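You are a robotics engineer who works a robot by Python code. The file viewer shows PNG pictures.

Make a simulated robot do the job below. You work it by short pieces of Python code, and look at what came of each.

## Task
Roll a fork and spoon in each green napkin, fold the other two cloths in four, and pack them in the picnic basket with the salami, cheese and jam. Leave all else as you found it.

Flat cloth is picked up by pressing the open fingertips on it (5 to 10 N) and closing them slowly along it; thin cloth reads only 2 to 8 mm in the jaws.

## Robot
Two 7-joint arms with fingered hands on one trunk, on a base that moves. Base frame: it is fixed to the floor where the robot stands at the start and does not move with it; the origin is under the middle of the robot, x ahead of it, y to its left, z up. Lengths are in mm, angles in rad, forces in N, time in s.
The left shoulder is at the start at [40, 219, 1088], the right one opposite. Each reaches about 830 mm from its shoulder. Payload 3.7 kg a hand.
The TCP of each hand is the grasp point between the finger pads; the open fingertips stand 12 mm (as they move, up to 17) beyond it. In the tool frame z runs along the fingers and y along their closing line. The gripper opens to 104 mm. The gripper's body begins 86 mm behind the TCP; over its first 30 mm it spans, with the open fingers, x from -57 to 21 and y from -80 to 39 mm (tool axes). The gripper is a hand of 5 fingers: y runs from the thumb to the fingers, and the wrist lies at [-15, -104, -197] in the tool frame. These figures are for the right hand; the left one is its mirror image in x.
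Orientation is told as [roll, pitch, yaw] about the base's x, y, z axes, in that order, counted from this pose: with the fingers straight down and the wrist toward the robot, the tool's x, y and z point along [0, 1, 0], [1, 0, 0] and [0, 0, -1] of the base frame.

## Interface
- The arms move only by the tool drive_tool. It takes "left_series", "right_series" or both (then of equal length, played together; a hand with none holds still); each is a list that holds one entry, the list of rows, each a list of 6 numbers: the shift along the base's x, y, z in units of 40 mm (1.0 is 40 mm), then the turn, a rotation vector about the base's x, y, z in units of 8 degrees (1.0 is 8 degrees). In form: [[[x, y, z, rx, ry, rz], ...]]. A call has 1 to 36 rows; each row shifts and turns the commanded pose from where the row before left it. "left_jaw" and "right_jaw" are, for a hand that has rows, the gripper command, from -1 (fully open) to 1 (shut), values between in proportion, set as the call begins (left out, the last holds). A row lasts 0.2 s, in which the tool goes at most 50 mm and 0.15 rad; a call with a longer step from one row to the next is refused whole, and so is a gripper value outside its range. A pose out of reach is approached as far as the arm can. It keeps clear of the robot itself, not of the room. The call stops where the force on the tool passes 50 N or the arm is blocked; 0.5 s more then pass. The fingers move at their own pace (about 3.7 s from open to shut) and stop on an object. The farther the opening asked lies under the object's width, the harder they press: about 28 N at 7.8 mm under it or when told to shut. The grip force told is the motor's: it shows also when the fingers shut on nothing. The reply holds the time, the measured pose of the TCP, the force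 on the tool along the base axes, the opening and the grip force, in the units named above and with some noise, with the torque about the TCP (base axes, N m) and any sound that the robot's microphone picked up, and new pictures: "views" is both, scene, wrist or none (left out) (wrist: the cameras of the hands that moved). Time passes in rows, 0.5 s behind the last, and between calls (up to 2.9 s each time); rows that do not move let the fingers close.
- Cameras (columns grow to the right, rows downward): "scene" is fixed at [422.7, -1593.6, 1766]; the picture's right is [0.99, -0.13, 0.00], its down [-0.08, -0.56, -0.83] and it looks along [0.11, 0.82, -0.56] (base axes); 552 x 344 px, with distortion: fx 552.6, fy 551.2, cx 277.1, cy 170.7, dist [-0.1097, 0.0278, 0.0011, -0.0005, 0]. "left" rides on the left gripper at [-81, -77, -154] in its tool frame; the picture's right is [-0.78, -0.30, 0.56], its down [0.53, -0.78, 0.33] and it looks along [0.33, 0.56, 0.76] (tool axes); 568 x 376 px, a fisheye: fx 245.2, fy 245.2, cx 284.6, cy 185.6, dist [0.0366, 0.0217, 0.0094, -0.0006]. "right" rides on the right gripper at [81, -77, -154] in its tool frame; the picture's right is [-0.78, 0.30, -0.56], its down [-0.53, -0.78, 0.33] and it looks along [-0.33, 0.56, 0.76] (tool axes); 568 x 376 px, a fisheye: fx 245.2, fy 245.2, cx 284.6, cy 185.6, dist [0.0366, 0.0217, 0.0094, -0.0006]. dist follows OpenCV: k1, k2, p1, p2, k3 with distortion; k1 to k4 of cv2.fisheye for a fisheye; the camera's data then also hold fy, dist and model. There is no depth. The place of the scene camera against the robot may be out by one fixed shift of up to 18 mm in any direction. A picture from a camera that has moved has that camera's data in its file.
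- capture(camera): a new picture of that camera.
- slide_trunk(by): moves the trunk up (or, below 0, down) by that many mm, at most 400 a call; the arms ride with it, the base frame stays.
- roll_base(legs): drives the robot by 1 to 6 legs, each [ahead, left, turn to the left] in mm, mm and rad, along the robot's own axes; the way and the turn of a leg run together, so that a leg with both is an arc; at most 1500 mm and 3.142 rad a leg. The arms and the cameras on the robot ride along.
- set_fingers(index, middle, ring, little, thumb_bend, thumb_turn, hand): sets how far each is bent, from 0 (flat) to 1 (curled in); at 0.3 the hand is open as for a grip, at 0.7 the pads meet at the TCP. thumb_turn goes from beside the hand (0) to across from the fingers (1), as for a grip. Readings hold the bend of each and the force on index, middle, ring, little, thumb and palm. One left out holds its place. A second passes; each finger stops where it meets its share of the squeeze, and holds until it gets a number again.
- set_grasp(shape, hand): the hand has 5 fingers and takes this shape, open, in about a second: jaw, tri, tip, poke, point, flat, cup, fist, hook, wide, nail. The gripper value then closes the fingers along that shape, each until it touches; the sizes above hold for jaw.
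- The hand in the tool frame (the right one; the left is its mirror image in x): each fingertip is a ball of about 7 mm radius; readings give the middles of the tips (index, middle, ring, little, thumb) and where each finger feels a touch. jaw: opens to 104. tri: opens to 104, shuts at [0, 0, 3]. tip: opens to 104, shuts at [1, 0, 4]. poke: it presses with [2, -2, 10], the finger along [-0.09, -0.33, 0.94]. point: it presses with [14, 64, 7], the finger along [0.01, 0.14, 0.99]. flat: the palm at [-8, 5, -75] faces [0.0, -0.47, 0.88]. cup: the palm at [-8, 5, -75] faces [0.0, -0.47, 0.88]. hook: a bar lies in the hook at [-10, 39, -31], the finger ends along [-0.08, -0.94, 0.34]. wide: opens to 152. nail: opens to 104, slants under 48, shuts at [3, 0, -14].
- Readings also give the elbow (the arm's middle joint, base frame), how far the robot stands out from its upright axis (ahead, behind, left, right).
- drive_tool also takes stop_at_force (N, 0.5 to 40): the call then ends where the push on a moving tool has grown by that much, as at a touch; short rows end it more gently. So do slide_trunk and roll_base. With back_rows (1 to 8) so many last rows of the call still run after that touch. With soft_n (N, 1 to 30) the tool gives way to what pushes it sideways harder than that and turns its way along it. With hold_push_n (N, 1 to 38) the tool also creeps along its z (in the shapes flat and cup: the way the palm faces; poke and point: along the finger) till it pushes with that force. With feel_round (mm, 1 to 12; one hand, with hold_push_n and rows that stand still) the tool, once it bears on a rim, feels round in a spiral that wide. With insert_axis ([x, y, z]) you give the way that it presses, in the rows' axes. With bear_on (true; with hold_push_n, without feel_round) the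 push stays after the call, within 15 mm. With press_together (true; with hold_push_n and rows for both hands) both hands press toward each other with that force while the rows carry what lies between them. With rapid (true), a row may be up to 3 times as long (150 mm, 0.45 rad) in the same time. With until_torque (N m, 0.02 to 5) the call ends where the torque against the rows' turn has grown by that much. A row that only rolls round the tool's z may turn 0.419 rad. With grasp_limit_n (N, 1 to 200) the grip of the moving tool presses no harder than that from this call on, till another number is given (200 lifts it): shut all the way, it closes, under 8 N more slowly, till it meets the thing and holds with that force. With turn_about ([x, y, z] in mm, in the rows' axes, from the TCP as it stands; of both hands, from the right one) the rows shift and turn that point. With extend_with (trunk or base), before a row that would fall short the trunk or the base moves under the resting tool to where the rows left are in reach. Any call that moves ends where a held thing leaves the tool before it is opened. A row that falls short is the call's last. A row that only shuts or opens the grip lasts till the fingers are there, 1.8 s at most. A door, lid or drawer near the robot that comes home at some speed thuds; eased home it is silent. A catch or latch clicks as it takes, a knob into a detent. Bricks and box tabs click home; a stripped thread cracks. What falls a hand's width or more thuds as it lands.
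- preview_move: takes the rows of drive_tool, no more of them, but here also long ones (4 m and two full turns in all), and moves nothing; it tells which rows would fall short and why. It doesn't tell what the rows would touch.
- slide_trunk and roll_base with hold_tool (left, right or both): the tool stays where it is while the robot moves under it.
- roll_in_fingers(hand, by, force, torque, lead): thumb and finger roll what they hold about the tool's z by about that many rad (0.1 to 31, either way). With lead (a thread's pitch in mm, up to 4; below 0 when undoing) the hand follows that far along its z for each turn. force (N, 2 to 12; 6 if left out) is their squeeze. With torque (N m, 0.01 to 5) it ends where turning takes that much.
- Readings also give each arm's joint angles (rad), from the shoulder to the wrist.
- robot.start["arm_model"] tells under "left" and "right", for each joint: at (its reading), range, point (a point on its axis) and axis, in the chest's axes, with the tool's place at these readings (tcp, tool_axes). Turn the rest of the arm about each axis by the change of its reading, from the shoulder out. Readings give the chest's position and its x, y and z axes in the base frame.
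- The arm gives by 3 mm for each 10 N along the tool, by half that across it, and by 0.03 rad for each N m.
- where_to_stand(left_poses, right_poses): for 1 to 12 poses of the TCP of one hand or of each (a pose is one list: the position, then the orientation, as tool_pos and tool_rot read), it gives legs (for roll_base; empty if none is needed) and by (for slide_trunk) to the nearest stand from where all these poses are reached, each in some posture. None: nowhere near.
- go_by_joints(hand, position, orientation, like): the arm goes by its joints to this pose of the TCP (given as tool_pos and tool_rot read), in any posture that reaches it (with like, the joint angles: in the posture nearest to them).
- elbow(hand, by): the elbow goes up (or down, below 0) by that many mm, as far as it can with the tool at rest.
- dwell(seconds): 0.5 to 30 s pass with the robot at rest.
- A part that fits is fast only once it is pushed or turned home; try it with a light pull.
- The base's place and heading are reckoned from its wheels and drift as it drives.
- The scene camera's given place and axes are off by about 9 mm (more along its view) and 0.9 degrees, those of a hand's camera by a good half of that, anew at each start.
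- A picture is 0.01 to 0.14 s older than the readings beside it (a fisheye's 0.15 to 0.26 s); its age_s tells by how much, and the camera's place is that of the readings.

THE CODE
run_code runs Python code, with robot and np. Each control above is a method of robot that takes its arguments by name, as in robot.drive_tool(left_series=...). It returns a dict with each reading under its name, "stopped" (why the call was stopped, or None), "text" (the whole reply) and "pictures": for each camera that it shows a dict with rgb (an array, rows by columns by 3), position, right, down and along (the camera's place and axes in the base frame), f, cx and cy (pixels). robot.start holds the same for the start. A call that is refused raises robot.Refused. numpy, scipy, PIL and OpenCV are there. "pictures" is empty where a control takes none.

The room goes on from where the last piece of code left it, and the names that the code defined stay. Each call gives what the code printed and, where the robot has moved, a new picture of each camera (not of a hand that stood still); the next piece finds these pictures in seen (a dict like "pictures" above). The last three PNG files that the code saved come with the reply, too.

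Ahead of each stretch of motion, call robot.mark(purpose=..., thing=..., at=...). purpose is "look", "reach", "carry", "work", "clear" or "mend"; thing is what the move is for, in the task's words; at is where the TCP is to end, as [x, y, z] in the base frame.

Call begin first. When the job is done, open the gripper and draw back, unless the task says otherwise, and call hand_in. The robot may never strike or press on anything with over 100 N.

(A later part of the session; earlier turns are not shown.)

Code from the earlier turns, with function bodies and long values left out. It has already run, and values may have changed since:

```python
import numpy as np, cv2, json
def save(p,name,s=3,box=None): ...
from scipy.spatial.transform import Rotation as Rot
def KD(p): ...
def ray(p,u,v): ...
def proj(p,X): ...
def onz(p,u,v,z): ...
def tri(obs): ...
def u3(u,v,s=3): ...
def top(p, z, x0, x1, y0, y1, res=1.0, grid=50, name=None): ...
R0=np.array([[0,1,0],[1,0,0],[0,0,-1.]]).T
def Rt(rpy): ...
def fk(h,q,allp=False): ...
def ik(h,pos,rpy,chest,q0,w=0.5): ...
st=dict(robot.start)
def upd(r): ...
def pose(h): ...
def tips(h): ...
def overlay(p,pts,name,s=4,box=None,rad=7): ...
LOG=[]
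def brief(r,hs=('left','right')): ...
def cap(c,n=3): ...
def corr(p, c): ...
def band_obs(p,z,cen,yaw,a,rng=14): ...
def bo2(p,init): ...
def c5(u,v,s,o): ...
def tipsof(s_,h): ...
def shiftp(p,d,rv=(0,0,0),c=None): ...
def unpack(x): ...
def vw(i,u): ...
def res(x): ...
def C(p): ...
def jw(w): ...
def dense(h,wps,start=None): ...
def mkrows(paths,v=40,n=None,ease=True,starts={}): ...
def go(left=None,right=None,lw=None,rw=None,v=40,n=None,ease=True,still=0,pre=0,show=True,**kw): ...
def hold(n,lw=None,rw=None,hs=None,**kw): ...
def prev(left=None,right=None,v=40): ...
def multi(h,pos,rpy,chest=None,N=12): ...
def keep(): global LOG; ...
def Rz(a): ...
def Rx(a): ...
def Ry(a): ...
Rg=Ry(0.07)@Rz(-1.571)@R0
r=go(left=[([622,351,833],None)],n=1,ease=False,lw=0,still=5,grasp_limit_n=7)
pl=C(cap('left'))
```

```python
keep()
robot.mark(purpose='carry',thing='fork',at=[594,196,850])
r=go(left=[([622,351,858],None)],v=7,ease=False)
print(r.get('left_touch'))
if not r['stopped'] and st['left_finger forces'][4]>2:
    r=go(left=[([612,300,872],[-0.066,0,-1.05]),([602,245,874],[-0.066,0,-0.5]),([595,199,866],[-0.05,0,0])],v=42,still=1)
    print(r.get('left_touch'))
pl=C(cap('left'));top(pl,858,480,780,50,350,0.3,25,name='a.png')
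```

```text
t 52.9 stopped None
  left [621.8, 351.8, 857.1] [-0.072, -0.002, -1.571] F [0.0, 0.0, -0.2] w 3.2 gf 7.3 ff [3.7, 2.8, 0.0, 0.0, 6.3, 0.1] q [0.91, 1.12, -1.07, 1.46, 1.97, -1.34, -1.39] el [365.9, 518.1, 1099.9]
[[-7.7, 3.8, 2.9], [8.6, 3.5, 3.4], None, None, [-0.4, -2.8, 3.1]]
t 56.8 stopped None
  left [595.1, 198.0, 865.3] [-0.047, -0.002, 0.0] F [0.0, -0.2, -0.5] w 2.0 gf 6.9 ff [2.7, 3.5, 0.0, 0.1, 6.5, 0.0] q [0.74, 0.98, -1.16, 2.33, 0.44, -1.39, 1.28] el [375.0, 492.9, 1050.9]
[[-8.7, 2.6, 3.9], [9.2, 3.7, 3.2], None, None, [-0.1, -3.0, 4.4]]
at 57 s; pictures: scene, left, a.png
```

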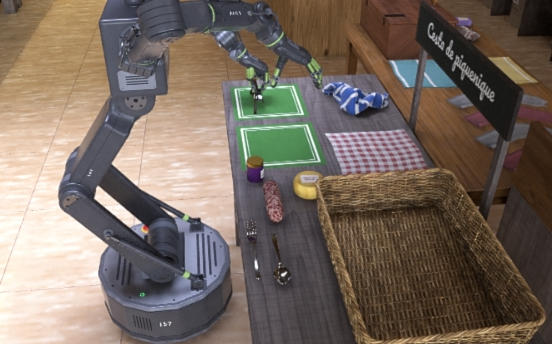

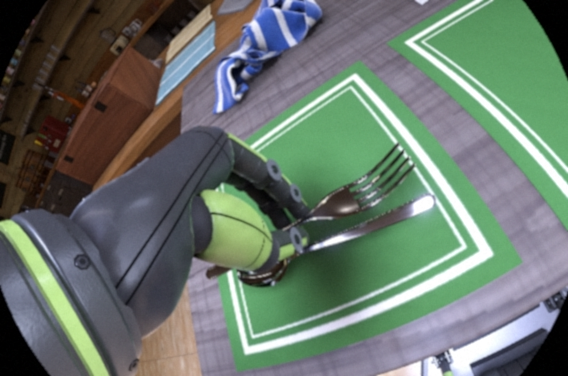

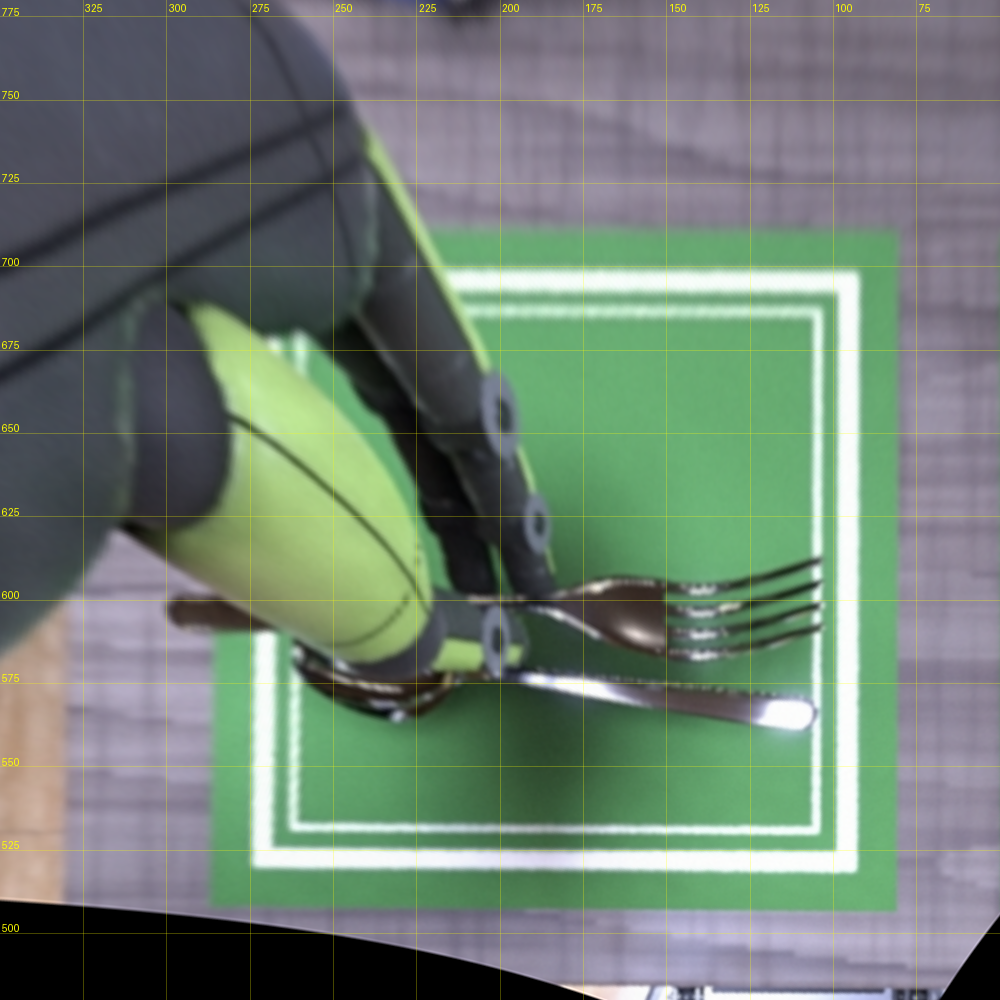

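```python
keep()
r=go(left=[([593,196,848],[-0.02,0,0])],v=5,ease=False,stop_at_force=1.5)
robot.mark(purpose='clear',thing='fork',at=[585,215,885])
r=hold(2,lw=16)
r=go(left=[([592,197,872],None),([575,225,895],[0,0,-0.3])],v=35,ease=False,still=1)
pl=C(cap('left'));top(pl,830,480,780,50,350,0.3,25,name='a.png');save(cap('scene'),'c.png',8,(215,55,325,135))
```

```text
t 58.0 stopped None
  left [592.6, 195.9, 848.3] [-0.017, 0.005, 0.0] F [-0.3, 0.0, -0.2] w 2.2 gf 7.4 ff [3.4, 3.2, 0.1, 0.0, 6.4, 0.0] q [0.72, 0.94, -1.18, 2.3, 0.39, -1.4, 1.28] el [377.1, 486.0, 1040.9]
t 59.7 stopped None
  left [592.6, 196.0, 848.5] [-0.019, 0.005, 0.0] F [-0.3, 0.0, 0.4] w 18.0 gf 0.0 ff [0.0, 0.1, 0.0, 0.1, 0.0, 0.0] q [0.72, 0.94, -1.18, 2.3, 0.39, -1.4, 1.28] el [376.1, 486.0, 1041.2]
t 61.2 stopped None
  left [575.3, 225.0, 894.3] [-0.002, 0.0, -0.296] F [0.1, -0.3, 0.3] w 18.0 gf 0.1 ff [0.0, 0.1, 0.0, 0.1, 0.0, 0.0] q [0.78, 1.19, -1.11, 2.4, 0.66, -1.16, 0.95] el [339.2, 527.9, 1099.1]
at 61 s; pictures: scene, left, a.png, c.png
```

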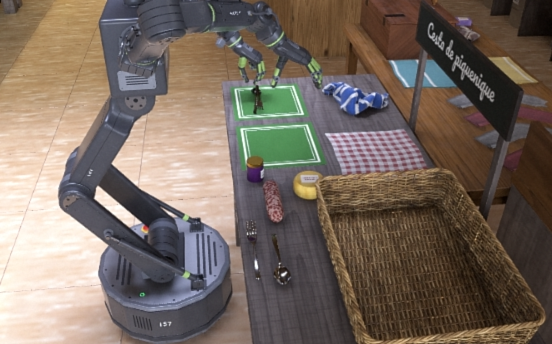

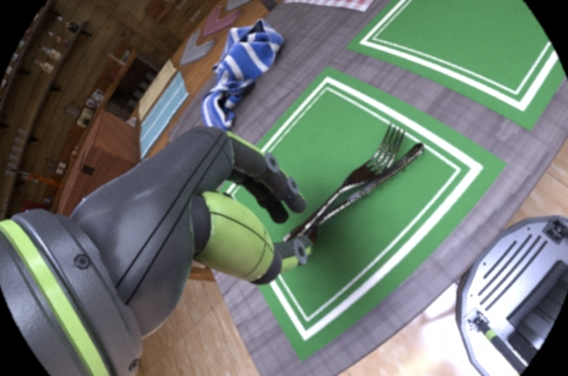

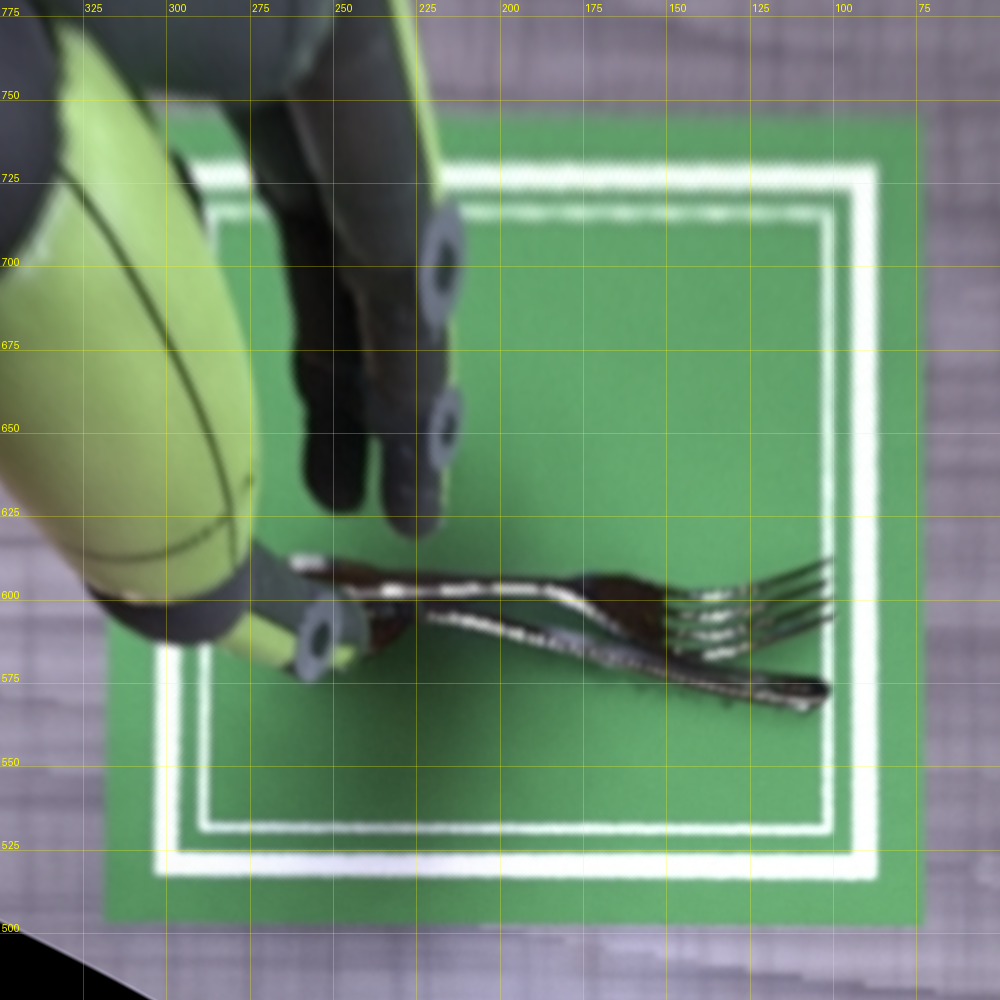

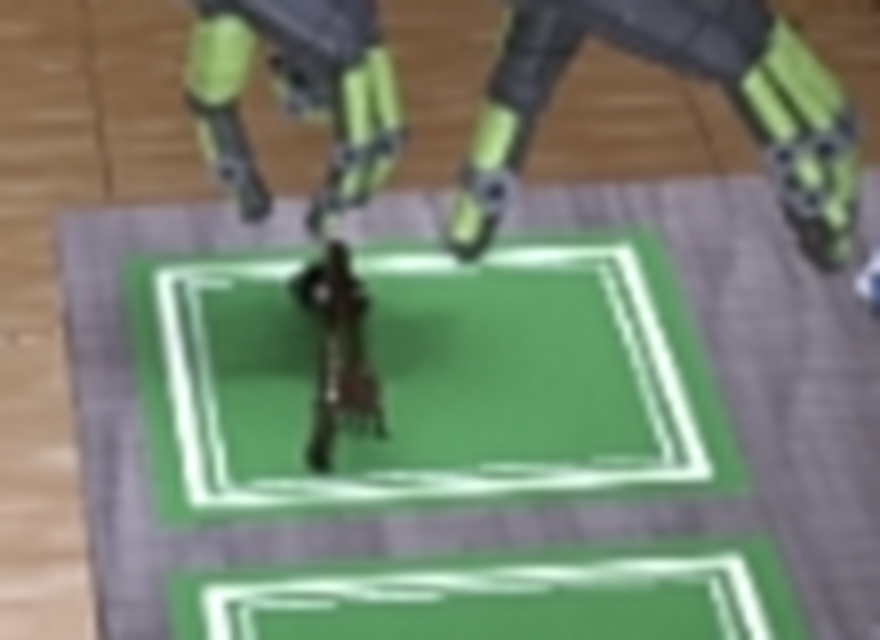

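```python
keep()
H=np.pi/2
for pos,rpy in [([516,100,900],[0,0,H]),([516,120,833],[0,0,H]),([606,120,858],Rot.from_matrix(Ry(.55)@Rz(H)).as_euler('xyz')),([748,100,833],[0,0,H]),([520,120,850],Rot.from_matrix(Ry(-.5)@Rz(H)).as_euler('xyz'))]:
    q,e,el=ik('right',pos,rpy,st['chest position'],[0.9,0.3,1.3,1.8,-1.1,-1.1,0.2]);print(pos,q.round(2),round(e,1),el.round())
qr,e,el=ik('right',[516,95,900],[0,0,H],st['chest position'],[0.9,0.3,1.3,1.8,-1.1,-1.1,0.2])
prev(left=[([516,290,870],[0,0,-H])])
prev(right=[([516,95,900],[0,0,H])])
```

```text
[516, 100, 900] [ 1.71 -0.35  2.52  1.99 -1.41 -1.94  2.95] 224.8 [ 540.  -99. 1216.]
[516, 120, 833] [ 1.39 -0.35  2.52  1.59 -1.24 -1.91  2.95] 231.0 [ 534.  -99. 1120.]
[606, 120, 858] [ 1.52 -0.35  2.52  1.6  -1.35 -1.89  2.95] 273.9 [ 540.  -99. 1159.]
[748, 100, 833] [ 1.41 -0.35  2.52  1.07 -0.99 -1.47  2.95] 204.5 [ 535.  -99. 1125.]
[520, 120, 850] [ 1.38 -0.35  2.52  1.49 -1.12 -1.93  2.88] 236.0 [ 533.  -99. 1116.]
every row is in reach
left fingertips at the last pose, as now bent (base frame): [[507.0, 276.0, 866.0], [524.0, 275.0, 866.0], [541.0, 297.0, 926.0], [553.0, 298.0, 932.0], [516.0, 306.0, 867.0]]
right hand would fall short: row 11, 12, 13, 14, 15 (row 11: joint 1, 2 at its end (1 is at the shoulder); short by 13.0 mm and 0.035 rad; another posture of the arm reaches the last pose; with extend_with the robot looks for a place from which the rows are in reach)
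right fingertips at the last pose, as now bent (base frame): [[508.0, 153.0, 898.0], [525.0, 154.0, 897.0], [542.0, 154.0, 901.0], [557.0, 152.0, 920.0], [515.0, 36.0, 899.0]]
at 61 s; pictures: scene
```

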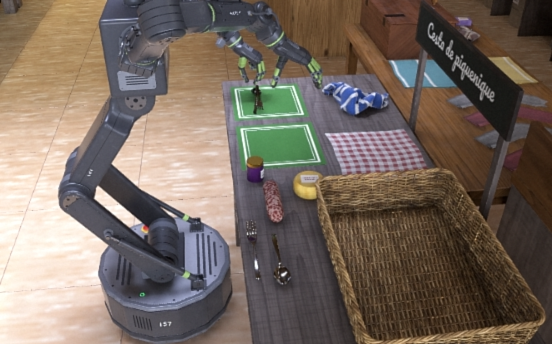

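```python
for pos,rpy in [([516,100,900],[0,0,H]),([748,100,833],[0,0,H]),([516,-200,833],[0,0,H]),([590,-100,850],[0,0,0])]:
    print(pos)
    for q,el in sorted(multi('right',pos,rpy,N=30),key=lambda a:a[1][2]): print('  ',q,el)
```

```text
[516, 100, 900]
   [ 0.28 -0.25 -0.52  2.01  0.51 -1.96 -0.72] [ 341. -110.  900.]
   [ 0.28 -0.25 -0.52  2.01  0.51 -1.96 -0.72] [ 341. -110.  900.]
   [ 0.57  0.12 -0.84  2.01 -2.25  1.63  2.82] [ 423. -220.  930.]
   [ 0.62  0.16 -0.9   2.01  0.93 -1.57 -0.28] [ 434. -232.  940.]
   [ 0.75  0.24 -1.03  2.01 -2.13  1.44  2.95] [ 460. -258.  968.]
   [ 1.19  0.38 -1.49  2.01  1.2  -1.01  0.03] [ 520. -297. 1078.]
   [ 1.53  0.35 -1.84  2.01  1.3  -0.69  0.17] [ 543. -288. 1170.]
   [ 1.56  0.34 -1.88  2.01 -1.83  0.65 -2.95] [ 545. -285. 1181.]
   [ 1.56  0.34 -1.88  2.01 -1.83  0.65 -2.95] [ 545. -285. 1181.]
   [ 1.56  0.34 -1.88  2.01 -1.83  0.65 -2.95] [ 545. -285. 1181.]
   [ 1.56  0.34 -1.88  2.01 -1.83  0.65 -2.95] [ 545. -285. 1181.]
   [ 1.6   0.33 -1.92  2.01 -1.82  0.62 -2.94] [ 546. -282. 1190.]
   [ 2.09 -0.01 -2.44  2.01 -0.34 -0.04  2.24] [ 522. -180. 1332.]
   [ 2.14 -0.08 -2.49  2.01  2.    0.11 -0.04] [ 514. -161. 1345.]
[748, 100, 833]
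   [ 0.88 -0.35 -0.04  0.77  0.43 -1.5  -1.28] [ 482.  -88. 1015.]
   [ 0.88 -0.35 -0.04  0.77  0.43 -1.5  -1.28] [ 482.  -88. 1015.]
   [ 0.95 -0.15 -0.58  0.78  0.95 -1.36 -1.1 ] [ 503. -140. 1020.]
   [ 0.97 -0.12 -0.65  0.78  1.03 -1.33 -1.08] [ 506. -147. 1024.]
   [ 0.99 -0.09 -0.75  0.78  1.12 -1.29 -1.06] [ 511. -154. 1028.]
   [ 1.35  0.02 -1.77  0.77  2.15 -0.88 -1.09] [ 549. -186. 1116.]
   [ 1.4   0.01 -1.9   0.77 -0.83  0.84  2.01] [ 551. -182. 1129.]
   [ 1.44 -0.   -2.    0.77 -0.71  0.81  1.97] [ 553. -178. 1138.]
   [ 1.46 -0.01 -2.06  0.77 -0.63  0.79  1.94] [ 553. -175. 1144.]
   [ 1.5  -0.04 -2.19  0.77 -0.45  0.77  1.87] [ 554. -168. 1155.]
[516, -200, 833]
   [ 0.02  0.62 -0.03  2.06  1.3  -1.7  -1.08] [ 266. -381.  930.]
   [ 0.02  0.63 -0.04  2.06  1.3  -1.69 -1.07] [ 266. -385.  933.]
   [ 0.06  0.85 -0.22  2.06  1.43 -1.46 -1.02] [ 273. -434.  978.]
   [ 0.24  1.1  -0.55  2.06  1.57 -1.17 -1.  ] [ 293. -475. 1043.]
   [ 0.26  1.12 -0.59  2.06 -1.56  1.15  2.14] [ 295. -478. 1049.]
   [ 0.91  1.28 -1.38  2.06 -1.38  0.85  2.1 ] [ 329. -495. 1124.]
   [ 0.97  1.28 -1.46  2.06 -1.37  0.83  2.1 ] [ 332. -496. 1129.]
   [ 0.99  1.28 -1.48  2.06 -1.36  0.83  2.1 ] [ 332. -496. 1130.]
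   [ 1.07  1.28 -1.57  2.06 -1.35  0.8   2.09] [ 336. -496. 1136.]
   [ 1.36  1.27 -1.9   2.06 -1.27  0.72  2.05] [ 348. -495. 1159.]
   [ 1.79 -0.35  2.44  2.06  1.7   1.42 -0.09] [ 537. -100. 1241.]
   [ 1.79 -0.35  2.44  2.06  1.7   1.42 -0.09] [ 537. -100. 1241.]
   [ 1.85 -0.28  2.52  2.06  1.65  1.33 -0.1 ] [ 540. -120. 1258.]
   [ 1.85 -0.28  2.52  2.06  1.65  1.33 -0.1 ] [ 540. -120. 1258.]
   [-1.03  2.43  0.1   2.06 -2.75 -0.32 -2.47] [ 457. -402. 1297.]
[590, -100, 850]
   [ 0.04  0.08 -0.38  2.27 -0.14 -1.68  0.35] [ 273. -217.  873.]
   [ 0.08  0.17 -0.44  2.27 -0.09 -1.69  0.45] [ 284. -243.  877.]
   [ 0.11  0.23 -0.48  2.27 -0.06 -1.69  0.52] [ 292. -261.  882.]
   [-0.07 -0.35 -0.14  2.27 -0.35 -1.56 -0.12] [239. -86. 891.]
   [ 0.22  0.39 -0.62  2.27  0.04 -1.7   0.72] [ 319. -308.  901.]
   [ 0.4   0.57 -0.84  2.27  0.17 -1.67  0.98] [ 358. -357.  941.]
   [ 0.69  0.72 -1.18  2.27  0.3  -1.6   1.27] [ 405. -393. 1001.]
   [ 0.77  0.74 -1.26  2.27 -2.81  1.58 -1.81] [ 416. -398. 1016.]
   [ 0.77  0.74 -1.26  2.27 -2.81  1.58 -1.81] [ 416. -398. 1016.]
   [ 0.77  0.74 -1.26  2.27 -2.81  1.58 -1.81] [ 416. -398. 1016.]
   [ 0.92  0.77 -1.42  2.27 -2.77  1.54 -1.7 ] [ 433. -404. 1044.]
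   [ 0.92  0.77 -1.43  2.27 -2.77  1.53 -1.69] [ 434. -404. 1045.]
   [ 1.17  0.77 -1.71  2.27  0.43 -1.46  1.63] [ 461. -404. 1093.]
   [ 1.28  0.75 -1.83  2.27 -2.69  1.42 -1.44] [ 472. -400. 1114.]
   [ 1.33  0.74 -1.89  2.27 -2.68  1.4  -1.4 ] [ 478. -398. 1125.]
   [ 1.47  0.7  -2.03  2.27  0.49 -1.35  1.85] [ 491. -388. 1154.]
at 61 s; pictures: none, as the robot has not moved
```

```python
qr,e,el=ik('right',[516,90,900],[0,0,H],st['chest position'],[1.19,0.38,-1.49,2.01,1.2,-1.01,0.03]);print(qr,e)
q0=np.array(st['right_joint angles']);ch=np.array(st['chest position'])
for s_ in np.linspace(0,1,9):
    p,Rr,ps=fk('right',q0+(qr-q0)*s_,True);print((p+ch).round(),(ps[3]+ch).round(),(ps[5]+ch).round(),Rr[:,2].round(2))
robot.mark(purpose='reach',thing='green napkin',at=[516,290,833])
r=go(left=[([516,290,862],[0,0,-H])],lw=32,v=46)
```

```text
[ 1.188  0.414 -1.489  2.032  1.213 -1.01   0.02 ] 6.776722690515819e-05
[ 650. -242. 1106.] [ 328. -443. 1370.] [ 547. -259. 1304.] [-0.01  0.01 -1.  ]
[ 638. -316. 1084.] [ 282. -484. 1320.] [ 533. -336. 1281.] [-0.    0.07 -1.  ]
[ 623. -342. 1038.] [ 258. -508. 1253.] [ 522. -381. 1234.] [-0.02  0.17 -0.99]
[ 616. -317.  984.] [ 261. -514. 1181.] [ 525. -386. 1176.] [-0.07  0.27 -0.96]
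[ 616. -249.  940.] [ 291. -502. 1115.] [ 542. -351. 1125.] [-0.13  0.34 -0.93]
[ 612. -155.  917.] [ 341. -473. 1068.] [ 563. -283. 1093.] [-0.19  0.34 -0.92]
[594. -54. 910.] [ 404. -429. 1045.] [ 574. -193. 1084.] [-0.22  0.28 -0.94]
[558.  33. 909.] [ 466. -372. 1050.] [ 564.  -99. 1090.] [-0.16  0.15 -0.98]
[516.  90. 900.] [ 517. -307. 1079.] [ 531.  -14. 1097.] [-0.  0. -1.]
t 64.1 stopped None
  left [515.2, 290.4, 862.6] [0.0, -0.005, -1.58] F [-0.2, -0.1, 0.3] w 33.2 gf 0.0 ff [0.0, 0.1, 0.1, 0.0, 0.1, 0.0] q [0.78, 1.4, -1.15, 2.04, 1.91, -0.98, -1.2] el [294.9, 549.9, 1142.9]
at 64 s; pictures: scene, left
```

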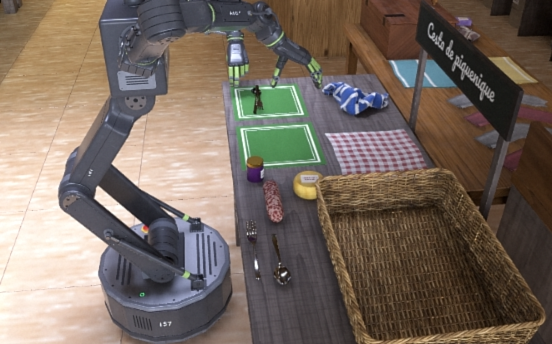

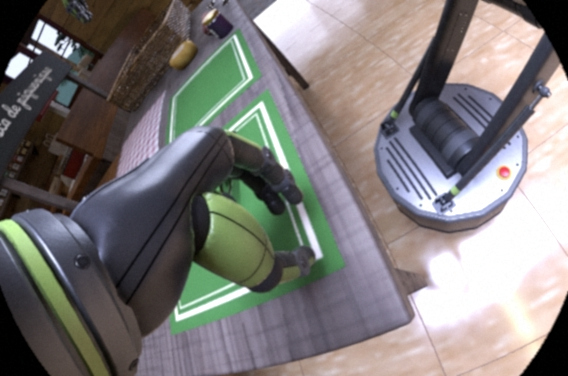

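```python
keep()
robot.mark(purpose='reach',thing='green napkin',at=[516,103,833])
upd(robot.set_grasp(shape='tri',hand='right'))
r=upd(robot.go_by_joints(hand='right',position=[516,85,925],orientation=[0,0,H],like=[float(a) for a in qr]));brief(r)
r=go(right=[([516,103,862],[0,0,H])],rw=32,v=15,still=4)
pl=C(cap('left'));pr=C(cap('right'));LOG+= [(pl,dict(st)),(pr,dict(st))]
top(pl,822,460,660,200,380,0.25,10,name='a.png');top(pr,822,460,660,10,190,0.25,10,name='b.png');print(tips('left'),tips('right'))
```

```text
t 69.7 stopped None
  left [515.4, 291.0, 862.4] [-0.002, -0.005, -1.578] F [-0.2, -0.1, 0.3] w 33.2 gf 0.0 ff [0.0, 0.0, 0.0, 0.1, 0.0, 0.1] q [0.78, 1.4, -1.15, 2.05, 1.91, -0.98, -1.2] el [294.9, 549.9, 1142.9]
  right [516.6, 84.7, 925.1] [0.003, -0.002, 1.573] F [-0.1, 0.2, 0.1] w 102.2 gf 0.0 ff [0.0, 0.1, 0.0, 0.0, 0.0, 0.0] q [1.23, 0.44, -1.45, 2.07, 1.27, -1.05, 0.04] el [521.1, -313.1, 1092.1]
t 72.0 stopped None
  right [515.6, 103.5, 861.7] [-0.002, 0.002, 1.572] F [0.1, 0.1, 0.0] w 30.0 gf 0.0 ff [0.0, 0.0, 0.0, 0.1, 0.0, 0.0] q [1.12, 0.38, -1.53, 1.97, 1.12, -0.97, 0.01] el [513.0, -294.8, 1056.1]
[[506.426 267.945 858.633]
 [522.525 267.73  858.901]
 [540.561 297.698 918.216]
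 [552.587 299.641 924.082]
 [514.966 314.987 858.981]] [[507.18  125.882 857.938]
 [524.48  126.903 857.771]
 [540.195  97.043 918.262]
 [552.584  95.869 924.19 ]
 [516.136  79.194 858.25 ]]
at 72 s; pictures: scene, right, a.png, b.png
```

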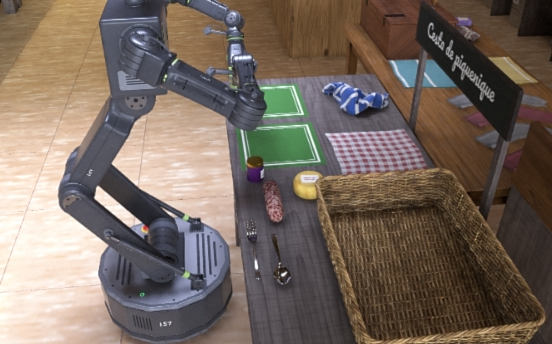

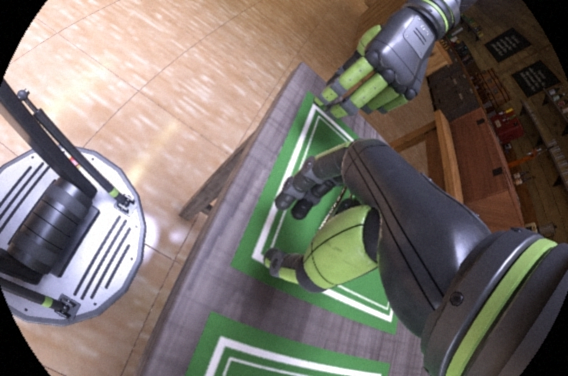

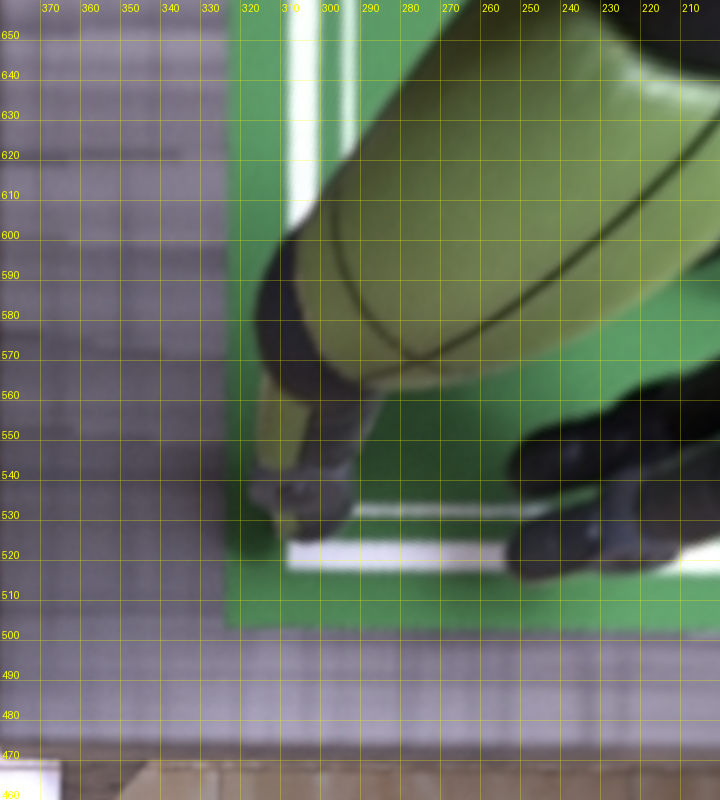

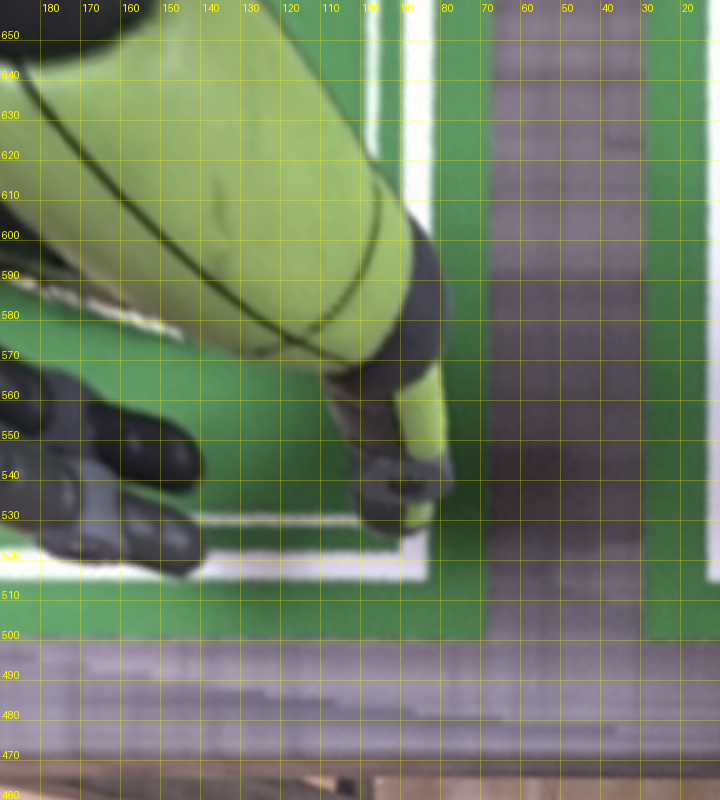

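```python
robot.mark(purpose='reach',thing='green napkin',at=[516,290,833])
r=go(left=[([516,289,835],[0,0,-H])],right=[([513,103,835],[0,0,H])],v=14,ease=False)
r=hold(5,hs=['left','right'],hold_push_n=6)
print(tips('left'),tips('right'))
```

```text
t 73.5 stopped None
  left [516.5, 287.7, 835.4] [-0.002, 0.003, -1.569] F [-0.1, 0.1, 0.2] w 33.2 gf 0.1 ff [0.0, 0.1, 0.0, 0.0, 0.0, 0.0] q [0.74, 1.36, -1.18, 2.01, 1.86, -0.93, -1.2] el [300.9, 547.0, 1130.1]
  right [512.9, 103.0, 835.2] [-0.002, 0.002, 1.571] F [0.0, 0.4, 0.0] w 30.0 gf 0.0 ff [0.0, 0.0, 0.0, 0.0, 0.0, 0.1] q [1.07, 0.38, -1.56, 1.94, 1.08, -0.93, -0.01] el [506.0, -295.0, 1042.0]
t 75.0 stopped None
  left [515.9, 287.3, 832.7] [-0.002, -0.002, -1.569] F [-0.8, -1.5, 6.0] w 31.0 gf 5.4 ff [0.0, 0.0, 0.0, 0.0, 0.1, 0.0] q [0.73, 1.36, -1.18, 2.0, 1.87, -0.92, -1.21] el [301.0, 545.7, 1129.0]
  right [513.1, 103.4, 832.5] [-0.003, -0.002, 1.571] F [0.2, 0.0, 5.8] w 32.8 gf 0.1 ff [0.0, 0.0, 0.0, 0.0, 0.2, 0.1] q [1.06, 0.38, -1.56, 1.93, 1.07, -0.92, -0.02] el [505.1, -295.0, 1040.1]
[[508.235 265.081 830.26 ]
 [524.13  266.207 828.726]
 [541.402 294.06  889.636]
 [551.01  295.989 895.613]
 [516.46  307.097 830.559]] [[504.104 126.104 829.718]
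 [522.007 126.81  828.674]
 [537.632  96.692 889.061]
 [550.014  95.483 894.995]
 [513.414  80.506 829.455]]
at 75 s; pictures: scene, right, left
```

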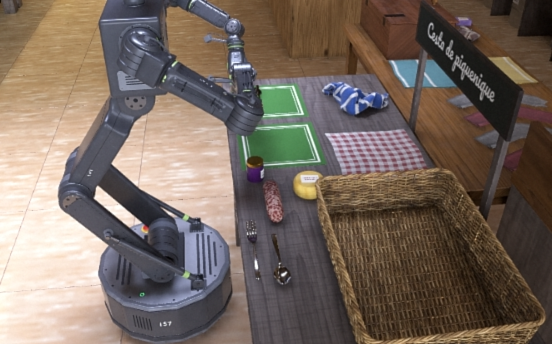

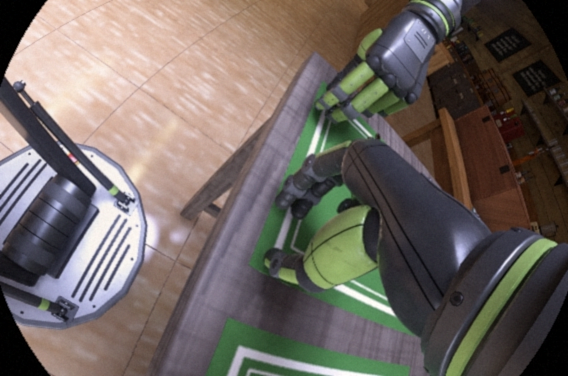

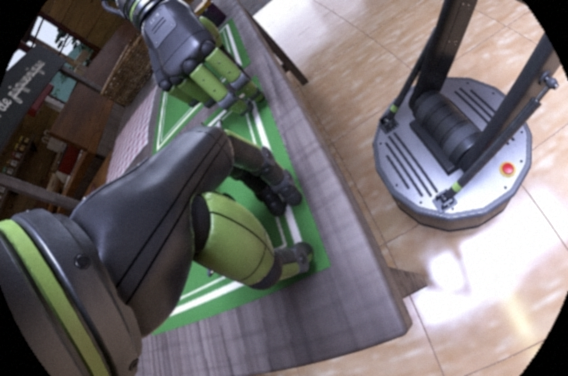

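```python
keep()
def rows_lin(d,n,still=0): return [[[d[0]/40/n,d[1]/40/n,d[2]/40/n,0,0,0]]*n+[[0]*6]*still]
r=upd(robot.drive_tool(left_series=rows_lin([0,-14,0],5,5),right_series=rows_lin([0,14,0],5,5),left_jaw=1,right_jaw=1,hold_push_n=6,grasp_limit_n=20));brief(r)
print(tips('left'),tips('right'))
pl=C(cap('left'));pr=C(cap('right'))
save(pl,'a.png',5,(190,60,420,320));save(pr,'b.png',5,(190,60,420,320))
```

```text
t 77.7 stopped None
  left [516.8, 273.5, 833.9] [0.002, 0.003, -1.569] F [0.7, 0.1, 5.2] w 0.0 gf 19.9 ff [0.1, 0.1, 0.0, 0.0, 0.4, 0.0] q [0.74, 1.33, -1.18, 2.03, 1.81, -0.92, -1.14] el [306.9, 543.8, 1124.0]
  right [513.0, 118.8, 833.3] [-0.005, -0.002, 1.571] F [0.3, 0.9, 6.5] w 0.0 gf 19.9 ff [0.0, 0.4, 0.0, 0.0, 0.1, 0.0] q [1.06, 0.33, -1.56, 1.9, 1.06, -0.93, -0.0] el [508.9, -280.2, 1038.0]
[[505.71  272.392 829.975]
 [524.908 273.026 830.215]
 [540.463 280.556 895.969]
 [552.452 281.263 900.795]
 [515.596 280.511 829.619]] [[501.815 117.704 830.342]
 [521.328 121.413 827.647]
 [538.195 112.282 894.614]
 [548.865 112.373 900.567]
 [513.422 110.908 829.186]]
at 78 s; pictures: scene, right, left, a.png, b.png
```

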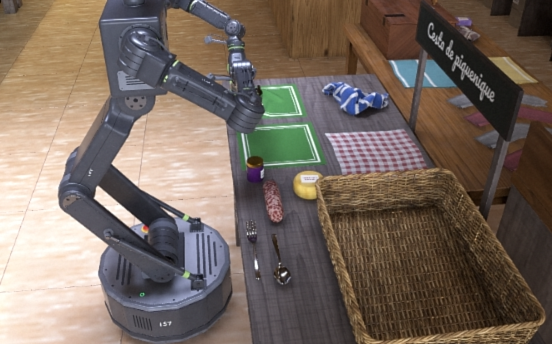

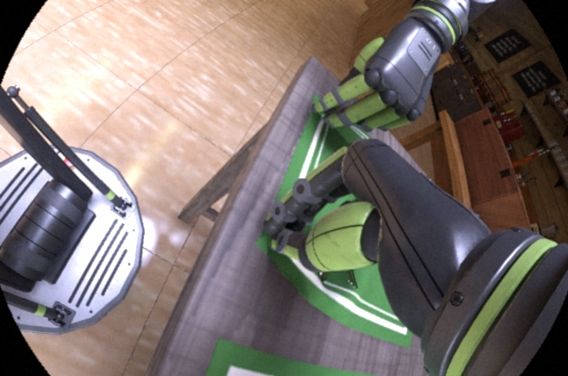

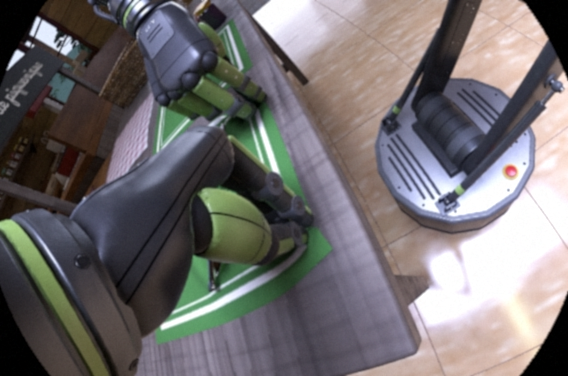

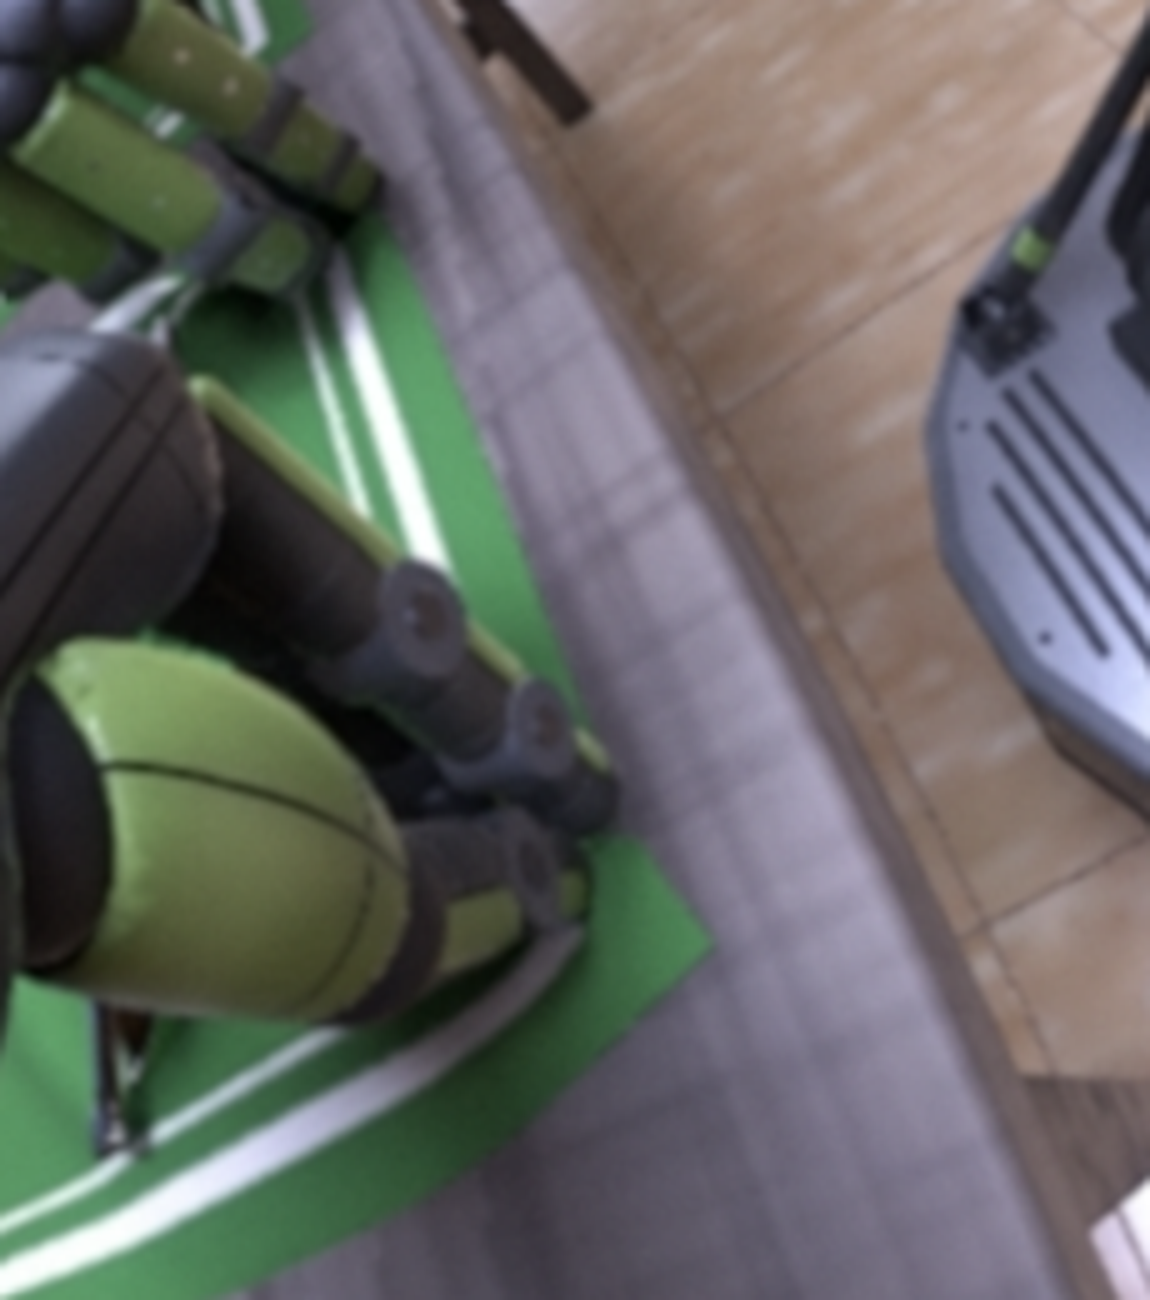

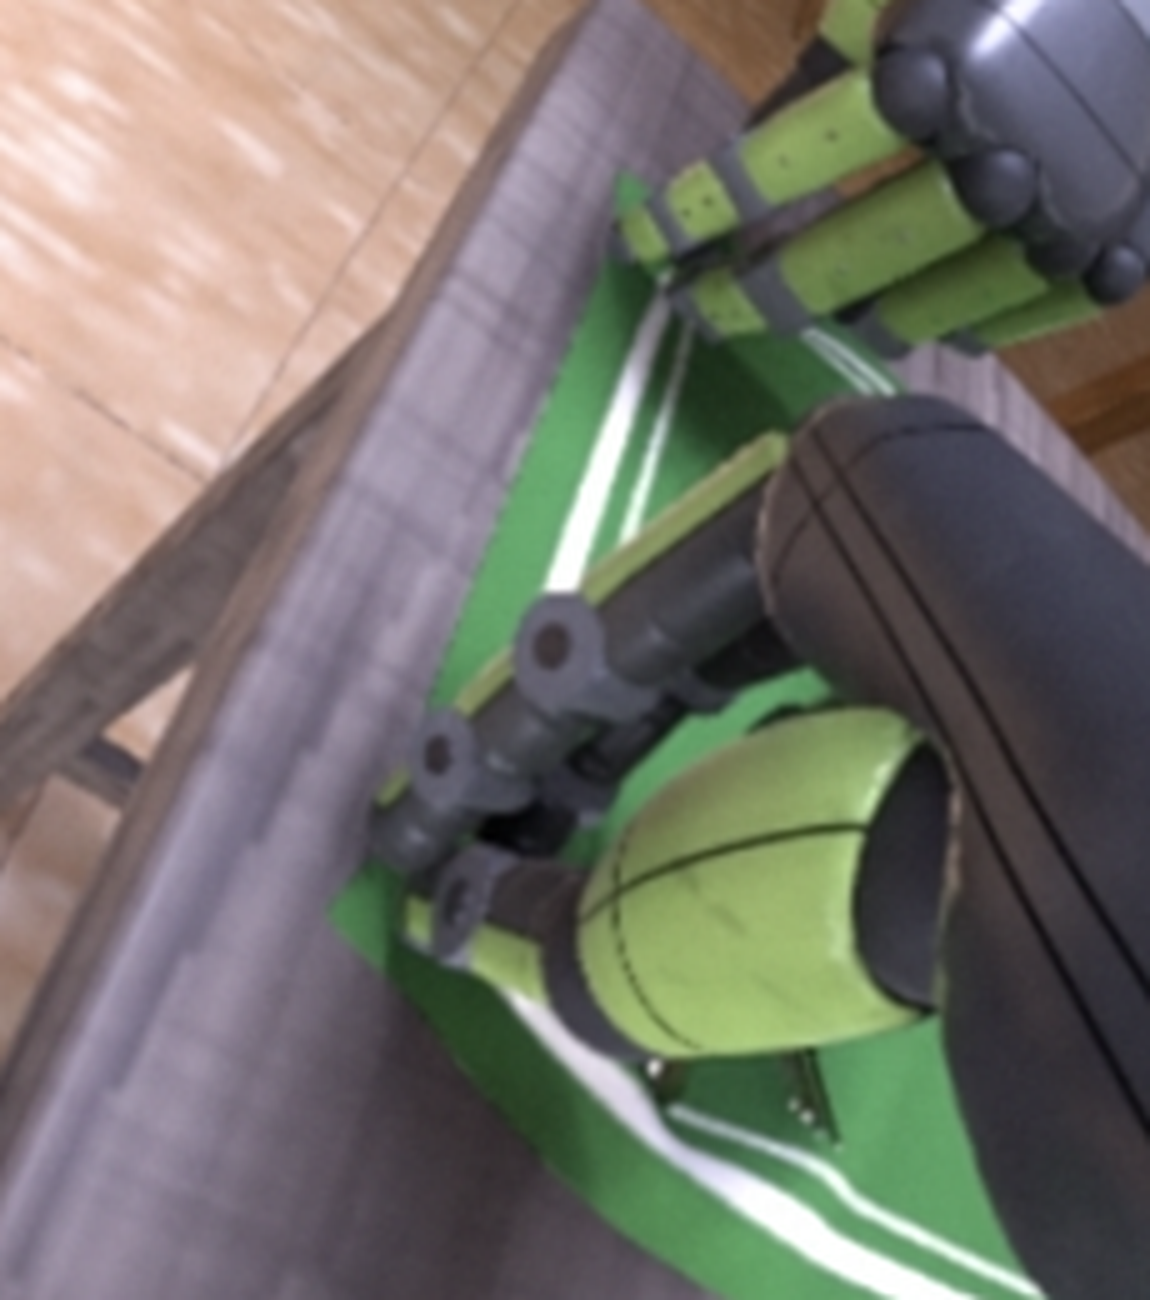

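```python
keep()
robot.mark(purpose='work',thing='green napkin',at=[606,275,858])
def RL(p,y=-H): return Ry(p)@Rz(y)@R0
def RR(p,y=H): return Ry(p)@Rz(y)@R0
r=go(left=[([520,273.5,852],RL(0.03)),([532,273.5,868],RL(0.12))],right=[([517,118.8,852],RR(0.03)),([529,118.8,868],RR(0.12))],v=9,ease=False,still=1)
pl=C(cap('left'));pr=C(cap('right'))
save(pl,'a.png',4,(150,40,420,350));save(pr,'b.png',4,(160,40,430,350))
```

```text
t 79.3 stopped None
  left [531.6, 273.8, 866.0] [-0.119, 0.002, -1.569] F [0.0, -0.4, 0.2] w 0.0 gf 19.9 ff [0.0, 0.0, 0.0, 0.0, 0.0, 0.0] q [0.84, 1.26, -1.13, 1.95, 1.9, -1.13, -1.07] el [329.1, 537.0, 1118.1]
  right [529.7, 117.4, 865.4] [0.126, 0.0, 1.569] F [0.0, 1.1, 0.2] w 0.0 gf 20.1 ff [0.0, 0.0, 0.0, 0.0, 0.0, 0.0] q [1.12, 0.32, -1.48, 1.81, 1.34, -0.98, -0.12] el [518.1, -277.9, 1056.0]
at 79 s; pictures: scene, right, left, a.png, b.png
```

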